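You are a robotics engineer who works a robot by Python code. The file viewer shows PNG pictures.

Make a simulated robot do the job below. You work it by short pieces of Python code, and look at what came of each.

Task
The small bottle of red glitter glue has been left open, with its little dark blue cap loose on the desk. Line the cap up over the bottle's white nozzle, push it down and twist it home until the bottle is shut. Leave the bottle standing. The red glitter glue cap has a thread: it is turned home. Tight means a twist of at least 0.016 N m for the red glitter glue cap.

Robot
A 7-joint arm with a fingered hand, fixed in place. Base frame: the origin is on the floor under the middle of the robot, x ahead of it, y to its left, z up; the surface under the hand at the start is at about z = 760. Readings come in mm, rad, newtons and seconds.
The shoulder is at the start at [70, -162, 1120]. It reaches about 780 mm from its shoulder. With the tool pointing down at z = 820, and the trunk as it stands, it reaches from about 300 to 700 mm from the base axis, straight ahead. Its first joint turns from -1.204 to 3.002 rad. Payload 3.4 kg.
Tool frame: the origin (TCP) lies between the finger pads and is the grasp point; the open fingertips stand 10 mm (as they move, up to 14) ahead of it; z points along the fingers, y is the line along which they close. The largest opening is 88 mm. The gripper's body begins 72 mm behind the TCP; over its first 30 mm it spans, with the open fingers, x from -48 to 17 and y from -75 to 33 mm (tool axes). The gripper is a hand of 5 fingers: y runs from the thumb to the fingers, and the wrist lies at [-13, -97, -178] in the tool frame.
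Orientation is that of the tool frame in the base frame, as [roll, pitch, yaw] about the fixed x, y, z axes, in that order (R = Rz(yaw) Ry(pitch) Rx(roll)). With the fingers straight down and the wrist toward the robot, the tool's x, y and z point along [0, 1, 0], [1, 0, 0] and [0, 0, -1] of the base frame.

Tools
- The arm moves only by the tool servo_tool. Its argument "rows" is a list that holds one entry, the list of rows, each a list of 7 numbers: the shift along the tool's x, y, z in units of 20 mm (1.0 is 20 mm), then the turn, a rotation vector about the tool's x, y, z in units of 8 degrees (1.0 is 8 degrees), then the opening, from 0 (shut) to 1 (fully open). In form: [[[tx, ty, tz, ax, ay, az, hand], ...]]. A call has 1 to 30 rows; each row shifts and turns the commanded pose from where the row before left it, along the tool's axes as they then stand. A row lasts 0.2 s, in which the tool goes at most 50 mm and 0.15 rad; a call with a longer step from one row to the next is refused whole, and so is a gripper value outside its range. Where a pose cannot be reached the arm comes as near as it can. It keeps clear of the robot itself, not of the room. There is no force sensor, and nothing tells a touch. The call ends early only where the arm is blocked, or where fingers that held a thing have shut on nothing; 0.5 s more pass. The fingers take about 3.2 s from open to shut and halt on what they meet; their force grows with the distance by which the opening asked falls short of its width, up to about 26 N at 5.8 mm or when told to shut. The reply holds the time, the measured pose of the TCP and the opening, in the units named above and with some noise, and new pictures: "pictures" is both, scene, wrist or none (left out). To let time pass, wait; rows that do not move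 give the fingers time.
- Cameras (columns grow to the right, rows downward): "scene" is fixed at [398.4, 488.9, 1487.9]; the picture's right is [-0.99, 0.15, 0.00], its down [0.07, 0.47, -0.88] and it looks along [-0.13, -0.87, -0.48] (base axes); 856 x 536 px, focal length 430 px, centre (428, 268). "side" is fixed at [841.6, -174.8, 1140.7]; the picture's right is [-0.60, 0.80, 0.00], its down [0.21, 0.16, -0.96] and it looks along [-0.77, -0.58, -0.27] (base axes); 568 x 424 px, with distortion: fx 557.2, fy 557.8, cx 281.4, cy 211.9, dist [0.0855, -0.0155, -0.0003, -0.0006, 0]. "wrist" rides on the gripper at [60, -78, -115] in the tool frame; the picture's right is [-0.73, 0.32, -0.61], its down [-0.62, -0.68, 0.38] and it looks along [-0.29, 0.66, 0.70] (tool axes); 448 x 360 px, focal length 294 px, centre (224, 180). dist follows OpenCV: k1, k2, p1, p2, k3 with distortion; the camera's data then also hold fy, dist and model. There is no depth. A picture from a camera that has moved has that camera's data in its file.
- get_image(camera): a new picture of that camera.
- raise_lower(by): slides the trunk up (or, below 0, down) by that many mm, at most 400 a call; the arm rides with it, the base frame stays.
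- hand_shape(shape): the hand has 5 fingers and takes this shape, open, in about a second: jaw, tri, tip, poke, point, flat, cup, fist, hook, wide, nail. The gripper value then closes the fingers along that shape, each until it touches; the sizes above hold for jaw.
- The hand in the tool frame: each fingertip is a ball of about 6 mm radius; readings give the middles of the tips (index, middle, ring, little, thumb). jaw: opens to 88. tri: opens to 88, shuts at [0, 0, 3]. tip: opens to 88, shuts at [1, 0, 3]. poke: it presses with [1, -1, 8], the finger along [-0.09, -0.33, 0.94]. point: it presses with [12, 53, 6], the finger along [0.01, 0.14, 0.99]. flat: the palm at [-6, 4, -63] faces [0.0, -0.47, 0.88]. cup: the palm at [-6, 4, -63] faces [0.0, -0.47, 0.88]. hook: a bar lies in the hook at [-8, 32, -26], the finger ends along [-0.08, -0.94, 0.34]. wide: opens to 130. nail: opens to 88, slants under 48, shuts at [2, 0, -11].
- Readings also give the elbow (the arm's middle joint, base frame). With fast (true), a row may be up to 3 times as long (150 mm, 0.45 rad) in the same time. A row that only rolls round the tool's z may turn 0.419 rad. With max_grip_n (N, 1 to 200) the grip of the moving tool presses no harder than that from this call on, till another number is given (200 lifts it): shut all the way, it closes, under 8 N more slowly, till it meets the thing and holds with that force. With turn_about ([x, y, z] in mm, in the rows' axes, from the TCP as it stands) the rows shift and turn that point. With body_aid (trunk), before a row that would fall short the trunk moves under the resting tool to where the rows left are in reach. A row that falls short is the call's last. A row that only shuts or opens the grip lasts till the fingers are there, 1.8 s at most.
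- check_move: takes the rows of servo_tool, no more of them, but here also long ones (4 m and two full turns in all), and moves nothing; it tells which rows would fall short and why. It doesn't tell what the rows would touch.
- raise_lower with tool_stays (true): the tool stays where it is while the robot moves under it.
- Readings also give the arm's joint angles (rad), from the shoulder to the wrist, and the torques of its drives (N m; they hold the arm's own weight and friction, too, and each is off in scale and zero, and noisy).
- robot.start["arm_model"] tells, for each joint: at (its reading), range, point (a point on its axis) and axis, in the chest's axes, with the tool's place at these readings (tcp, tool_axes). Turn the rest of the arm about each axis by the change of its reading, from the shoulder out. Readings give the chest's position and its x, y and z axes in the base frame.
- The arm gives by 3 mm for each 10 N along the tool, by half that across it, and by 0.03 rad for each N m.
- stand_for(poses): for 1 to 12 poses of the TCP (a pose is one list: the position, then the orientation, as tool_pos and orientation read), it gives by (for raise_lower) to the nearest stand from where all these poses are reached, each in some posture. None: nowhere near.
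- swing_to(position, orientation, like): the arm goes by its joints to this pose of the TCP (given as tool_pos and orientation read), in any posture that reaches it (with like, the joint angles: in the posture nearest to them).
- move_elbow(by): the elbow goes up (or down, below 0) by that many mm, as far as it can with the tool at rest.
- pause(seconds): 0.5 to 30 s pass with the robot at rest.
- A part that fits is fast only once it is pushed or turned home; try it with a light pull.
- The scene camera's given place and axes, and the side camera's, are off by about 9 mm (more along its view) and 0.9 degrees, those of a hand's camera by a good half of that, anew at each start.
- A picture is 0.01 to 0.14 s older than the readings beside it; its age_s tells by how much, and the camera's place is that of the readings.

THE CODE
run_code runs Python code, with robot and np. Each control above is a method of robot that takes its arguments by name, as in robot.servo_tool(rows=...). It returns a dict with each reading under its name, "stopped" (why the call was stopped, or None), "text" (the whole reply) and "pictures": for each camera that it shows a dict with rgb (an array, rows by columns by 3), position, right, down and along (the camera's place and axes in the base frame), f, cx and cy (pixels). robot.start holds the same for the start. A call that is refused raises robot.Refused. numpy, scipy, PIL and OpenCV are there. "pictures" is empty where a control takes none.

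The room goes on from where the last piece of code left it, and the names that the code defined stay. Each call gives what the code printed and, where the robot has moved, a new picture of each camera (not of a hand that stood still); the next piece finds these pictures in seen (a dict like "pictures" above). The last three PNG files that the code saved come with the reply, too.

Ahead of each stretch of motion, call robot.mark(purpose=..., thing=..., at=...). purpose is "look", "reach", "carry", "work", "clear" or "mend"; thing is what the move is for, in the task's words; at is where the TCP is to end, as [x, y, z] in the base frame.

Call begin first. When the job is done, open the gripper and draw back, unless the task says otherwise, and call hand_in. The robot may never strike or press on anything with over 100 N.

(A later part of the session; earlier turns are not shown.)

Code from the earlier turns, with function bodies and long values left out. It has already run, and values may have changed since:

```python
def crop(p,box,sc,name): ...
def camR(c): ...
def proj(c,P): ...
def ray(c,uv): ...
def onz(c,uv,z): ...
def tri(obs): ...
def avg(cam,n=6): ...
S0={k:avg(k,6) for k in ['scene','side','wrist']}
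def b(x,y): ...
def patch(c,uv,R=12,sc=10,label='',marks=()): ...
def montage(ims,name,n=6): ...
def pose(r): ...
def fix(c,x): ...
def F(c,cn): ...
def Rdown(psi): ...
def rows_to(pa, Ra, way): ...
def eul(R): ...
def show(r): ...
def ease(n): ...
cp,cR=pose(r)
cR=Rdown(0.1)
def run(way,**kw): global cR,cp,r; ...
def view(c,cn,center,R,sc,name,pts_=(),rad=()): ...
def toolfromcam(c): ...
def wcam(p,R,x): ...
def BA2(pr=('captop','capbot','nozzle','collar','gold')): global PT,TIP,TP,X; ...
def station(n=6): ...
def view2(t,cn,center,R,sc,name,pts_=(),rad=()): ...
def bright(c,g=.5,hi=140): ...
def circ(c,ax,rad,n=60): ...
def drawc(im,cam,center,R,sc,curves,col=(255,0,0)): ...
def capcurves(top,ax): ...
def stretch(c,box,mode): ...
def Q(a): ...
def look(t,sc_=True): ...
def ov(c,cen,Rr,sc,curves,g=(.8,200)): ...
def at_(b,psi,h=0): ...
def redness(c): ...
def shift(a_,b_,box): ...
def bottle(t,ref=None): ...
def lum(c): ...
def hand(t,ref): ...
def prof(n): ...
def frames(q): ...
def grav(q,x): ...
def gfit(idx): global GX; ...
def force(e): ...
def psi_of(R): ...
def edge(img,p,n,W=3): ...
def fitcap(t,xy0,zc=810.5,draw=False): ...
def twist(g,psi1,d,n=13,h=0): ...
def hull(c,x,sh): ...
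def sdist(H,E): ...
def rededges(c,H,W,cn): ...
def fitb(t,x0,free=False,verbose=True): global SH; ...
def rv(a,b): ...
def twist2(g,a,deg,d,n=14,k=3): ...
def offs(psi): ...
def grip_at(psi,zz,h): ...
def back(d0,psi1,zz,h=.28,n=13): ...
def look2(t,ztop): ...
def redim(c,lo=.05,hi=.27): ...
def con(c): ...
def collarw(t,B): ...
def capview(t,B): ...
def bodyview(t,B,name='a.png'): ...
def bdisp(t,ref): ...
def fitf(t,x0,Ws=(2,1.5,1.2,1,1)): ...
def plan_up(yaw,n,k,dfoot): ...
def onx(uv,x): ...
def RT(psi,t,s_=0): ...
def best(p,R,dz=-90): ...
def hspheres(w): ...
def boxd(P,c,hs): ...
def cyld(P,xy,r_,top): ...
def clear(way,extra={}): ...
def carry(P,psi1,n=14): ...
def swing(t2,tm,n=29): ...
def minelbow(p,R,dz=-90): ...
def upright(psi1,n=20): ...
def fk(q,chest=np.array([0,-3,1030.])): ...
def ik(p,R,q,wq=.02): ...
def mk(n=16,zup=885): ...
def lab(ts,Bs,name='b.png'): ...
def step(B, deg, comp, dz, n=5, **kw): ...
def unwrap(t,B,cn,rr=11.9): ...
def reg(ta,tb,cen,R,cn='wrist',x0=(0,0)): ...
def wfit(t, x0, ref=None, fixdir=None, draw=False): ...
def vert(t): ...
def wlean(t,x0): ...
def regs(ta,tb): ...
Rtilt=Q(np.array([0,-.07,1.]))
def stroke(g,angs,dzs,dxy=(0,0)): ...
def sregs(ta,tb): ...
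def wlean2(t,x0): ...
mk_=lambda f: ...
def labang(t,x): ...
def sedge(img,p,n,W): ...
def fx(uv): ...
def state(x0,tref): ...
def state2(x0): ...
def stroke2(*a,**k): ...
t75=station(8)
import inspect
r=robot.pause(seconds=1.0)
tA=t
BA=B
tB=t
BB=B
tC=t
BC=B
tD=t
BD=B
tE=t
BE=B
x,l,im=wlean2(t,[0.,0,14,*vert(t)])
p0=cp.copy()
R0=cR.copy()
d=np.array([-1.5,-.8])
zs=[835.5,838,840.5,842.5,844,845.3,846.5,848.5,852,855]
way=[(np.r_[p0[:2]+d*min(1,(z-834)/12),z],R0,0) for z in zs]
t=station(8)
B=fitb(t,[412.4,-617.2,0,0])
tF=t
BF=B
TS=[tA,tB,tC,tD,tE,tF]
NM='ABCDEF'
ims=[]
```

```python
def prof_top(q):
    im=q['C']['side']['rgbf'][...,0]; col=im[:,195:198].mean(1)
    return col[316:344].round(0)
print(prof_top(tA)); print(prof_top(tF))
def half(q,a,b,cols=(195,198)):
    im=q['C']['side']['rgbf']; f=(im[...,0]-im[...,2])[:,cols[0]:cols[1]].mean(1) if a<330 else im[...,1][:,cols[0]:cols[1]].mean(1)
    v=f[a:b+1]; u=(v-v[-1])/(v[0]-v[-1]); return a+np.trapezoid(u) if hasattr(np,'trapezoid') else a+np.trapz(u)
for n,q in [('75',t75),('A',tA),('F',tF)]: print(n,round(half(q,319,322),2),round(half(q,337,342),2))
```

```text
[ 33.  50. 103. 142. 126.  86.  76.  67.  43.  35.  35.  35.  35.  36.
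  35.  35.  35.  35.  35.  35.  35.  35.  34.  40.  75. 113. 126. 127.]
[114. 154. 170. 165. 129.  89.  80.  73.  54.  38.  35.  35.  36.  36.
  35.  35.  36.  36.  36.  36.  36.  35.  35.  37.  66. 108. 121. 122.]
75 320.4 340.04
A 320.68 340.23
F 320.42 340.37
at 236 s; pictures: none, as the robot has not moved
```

```python
p0=cp.copy(); ps0=psi_of(cR); P1=np.array([385.,-570.,960.])
way=[]
for u in prof(8):
    xy=p0[:2]+(P1-p0)[:2]*u**1.6; z=p0[2]+(P1[2]-p0[2])*(1-(1-u)**1.4)
    way.append((np.r_[xy,z],Rdown(ps0+(-60-ps0)*u)@Rtilt,1.0 if u>.1 else 0.15))
way.append((way[-1][0],way[-1][1],1.0))
print(robot.check_move(rows=rows_to(cp,cR,way))['text']); print(clear(way))
robot.mark(purpose='clear',thing='red glitter glue bottle',at=[385.,-570.,960.])
run(way,max_grip_n=200)
if r['gripper_width']<80:
    r=robot.pause(seconds=1.5)
print(r['gripper_width'])
t=station(8); tG=t
B=fitb(t,[412.4,-617.2,0,0])
ims=[patch(bright(S0['side'],.8,220),(235,370),R=75,sc=5,label='start'),patch(bright(t['C']['side'],.8,220),(235,370),R=75,sc=5,label='end')]
montage(ims,'a.png',2)
ims=[patch(bright(S0['scene'],.8,220),(370,340),R=150,sc=3,label='start'),patch(bright(t['C']['scene'],.8,220),(370,340),R=150,sc=3,label='end')]
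montage(ims,'b.png',2)
```

```text
every row is in reach
fingertips at the last pose, as now bent (base frame): [[389.0, -570.0, 956.0], [376.0, -566.0, 1002.0], [363.0, -570.0, 1009.0], [353.0, -573.0, 1013.0], [381.0, -564.0, 957.0]]
{'gold': 57, 'silver': 83, 'sharp': 104, 'crank': 100, 'lid': 88, 'wall': 153, 'desk': 105, 'ink': 359}
t 237.8 stop None p [ 385.1 -567.9  960.1] psi -59.9 z axis(deg) [ 1.93 -3.55] w 81.4
  tips [[0.5, 48.4, 1.9], [-7.3, -2.2, -39.7], [-21.2, -5.5, -46.2], [-31.2, -6.9, -52.1], [0.4, -50.7, 1.1]]
  q [0.262, 2.051, -0.412, 1.738, 1.325, -1.075, 1.25] tau [3.81, 12.46, 4.98, -2.13, -0.37, 0.09, -0.09] chest [-0.1, -2.6, 1029.4]
  cmd [ 385. -570.  960.]
81.4
read [ 385.1 -567.9  960.1] cam [ 384.23 -568.39  959.55] [ 2.  -3.7]
foot [ 412.46 -617.92  760.42] lean deg [-0.5   0.62] | grip pt in tool [ -0.95  48.06 134.13] axis in tool [ 0.23 -3.33] | hand [ 384.07 -566.72  959.75] hand-cmd [-0.93  3.28 -0.25] cost 80
at 250 s; pictures: scene, wrist, side, a.png, b.png
```

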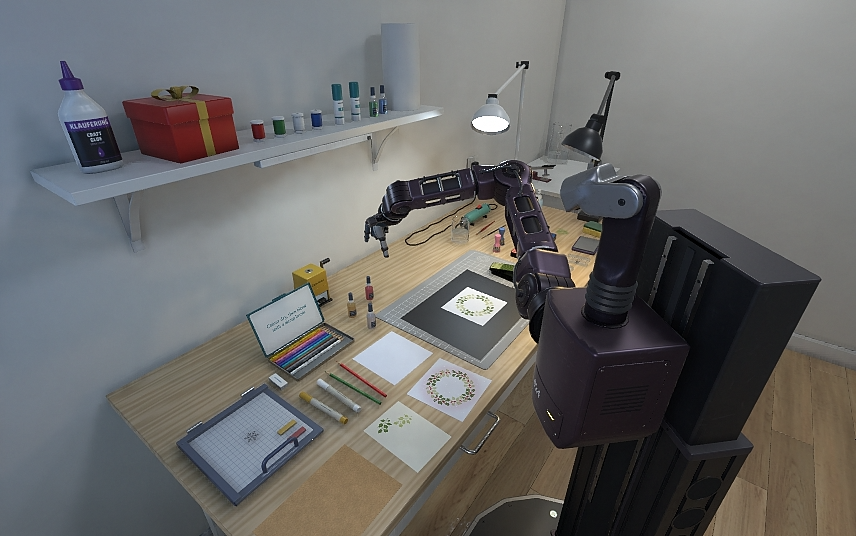

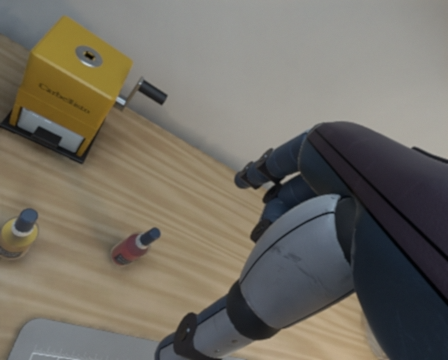

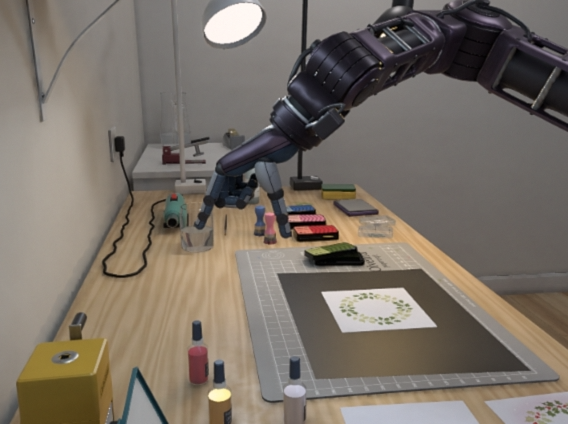

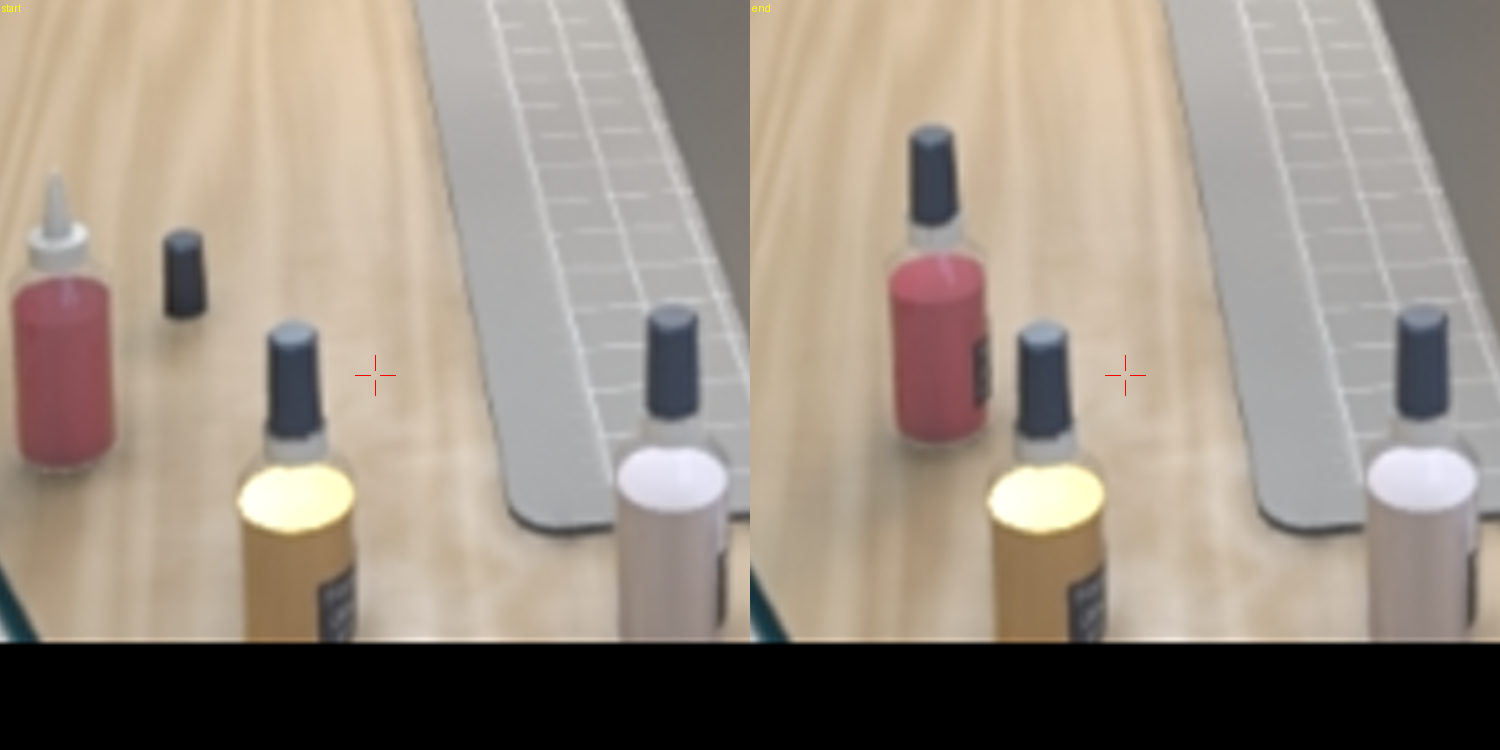

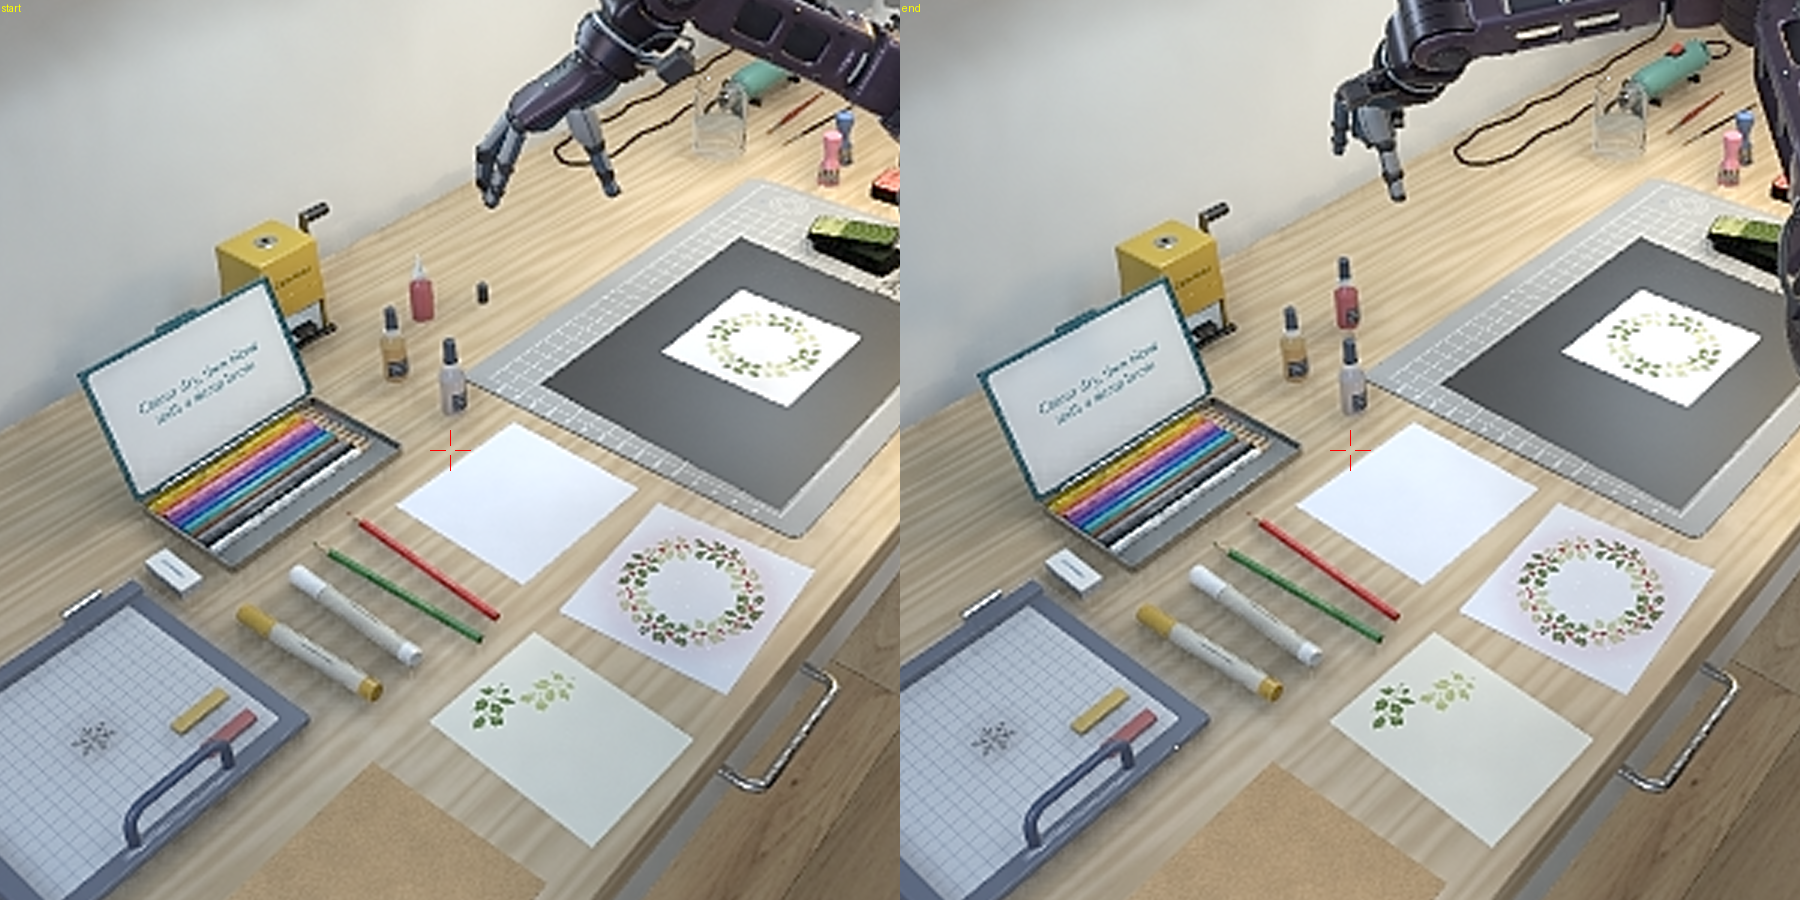

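```python
g=robot.get_image(camera='side'); print(g['text'][:400])
t2=station(6); B2=fitb(t2,[412.4,-617.2,0,0])
for n,q in [('G',tG),('now',t2)]: print(n,round(half(q,319,322),2),round(half(q,337,342),2))
g=robot.get_image(camera='side'); print(g['text'][:200])
c=t2['C']['wrist']
montage([patch(bright(tG['C']['wrist'],.8,200),(135,247),R=40,sc=8),patch(bright(c,.8,200),(135,247),R=40,sc=8)],'a.png',2)
```

```text
taken
read [ 385.1 -567.9  960.1] cam [ 384.23 -568.4   959.56] [ 2.  -3.7]
foot [ 412.41 -617.93  760.42] lean deg [-0.36  0.66] | grip pt in tool [ -0.79  47.84 134.18] axis in tool [ 0.1  -3.37] | hand [ 384.15 -566.96  959.8 ] hand-cmd [-0.85  3.04 -0.2 ] cost 78
G 320.37 340.48
now 320.38 340.48
taken
at 262 s; pictures: a.png
```

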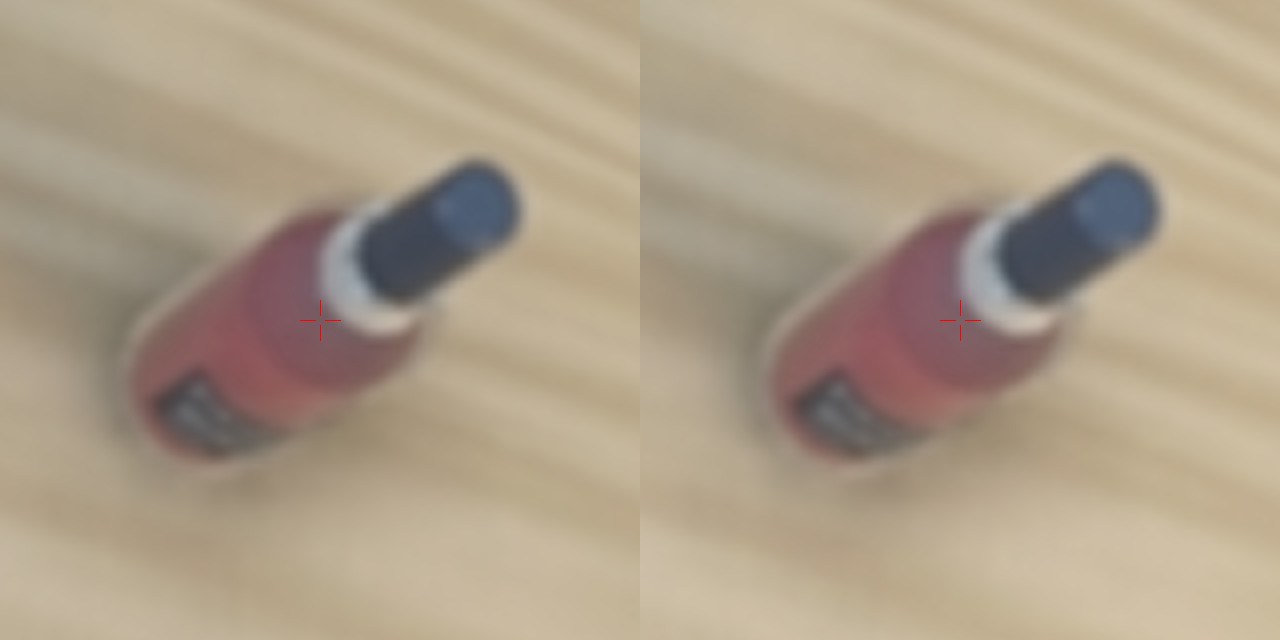

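```python
from PIL import Image
from scipy.ndimage import gaussian_filter
for cn,nm in [('scene','a.png'),('side','b.png'),('wrist','c.png')]:
    a=tG['C'][cn]['rgbf']; b=t2['C'][cn]['rgbf']; b=b*a.mean()/b.mean()
    dd=gaussian_filter(np.abs(a-b).mean(2),1); print(cn,dd.max().round(1),np.unravel_index(dd.argmax(),dd.shape),np.median(dd).round(2))
    o=a*.5; o[...,0]+=np.clip((dd-2)*40,0,200); Image.fromarray(np.clip(o,0,255).astype(np.uint8)).save(nm)
```

```text
scene 8.3 (np.int64(169), np.int64(483)) 0.34
side 2.8 (np.int64(94), np.int64(330)) 0.33
wrist 8.1 (np.int64(137), np.int64(79)) 0.37
at 262 s; pictures: a.png, b.png, c.png
```

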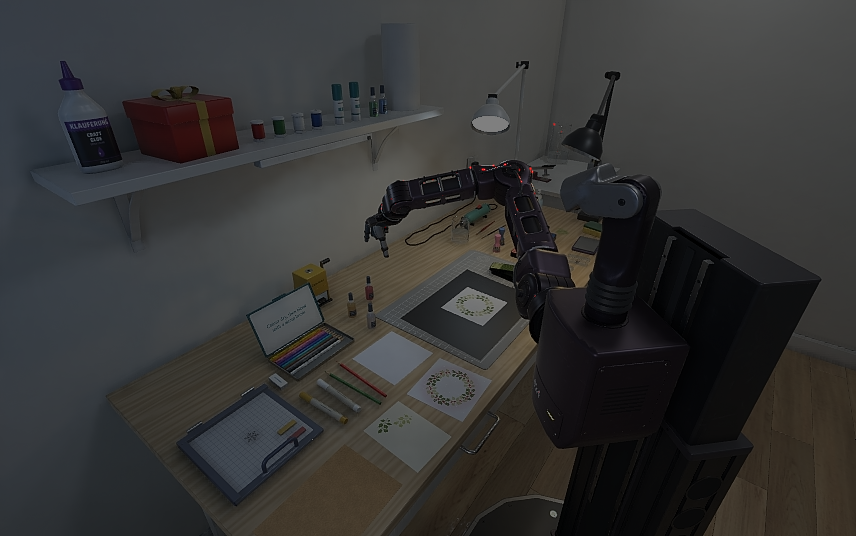

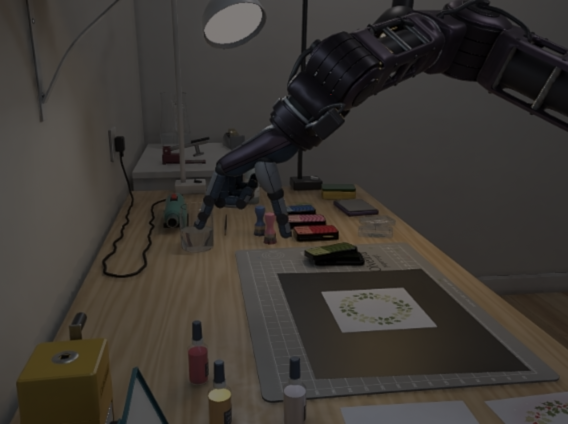

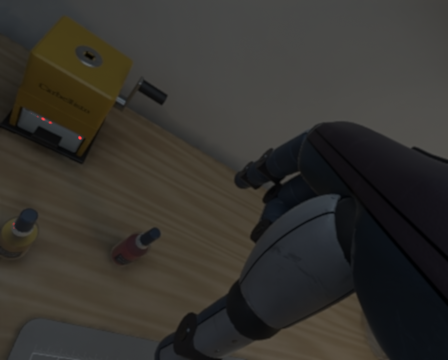

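Request:
hand_in()

```text
Handed in.
```

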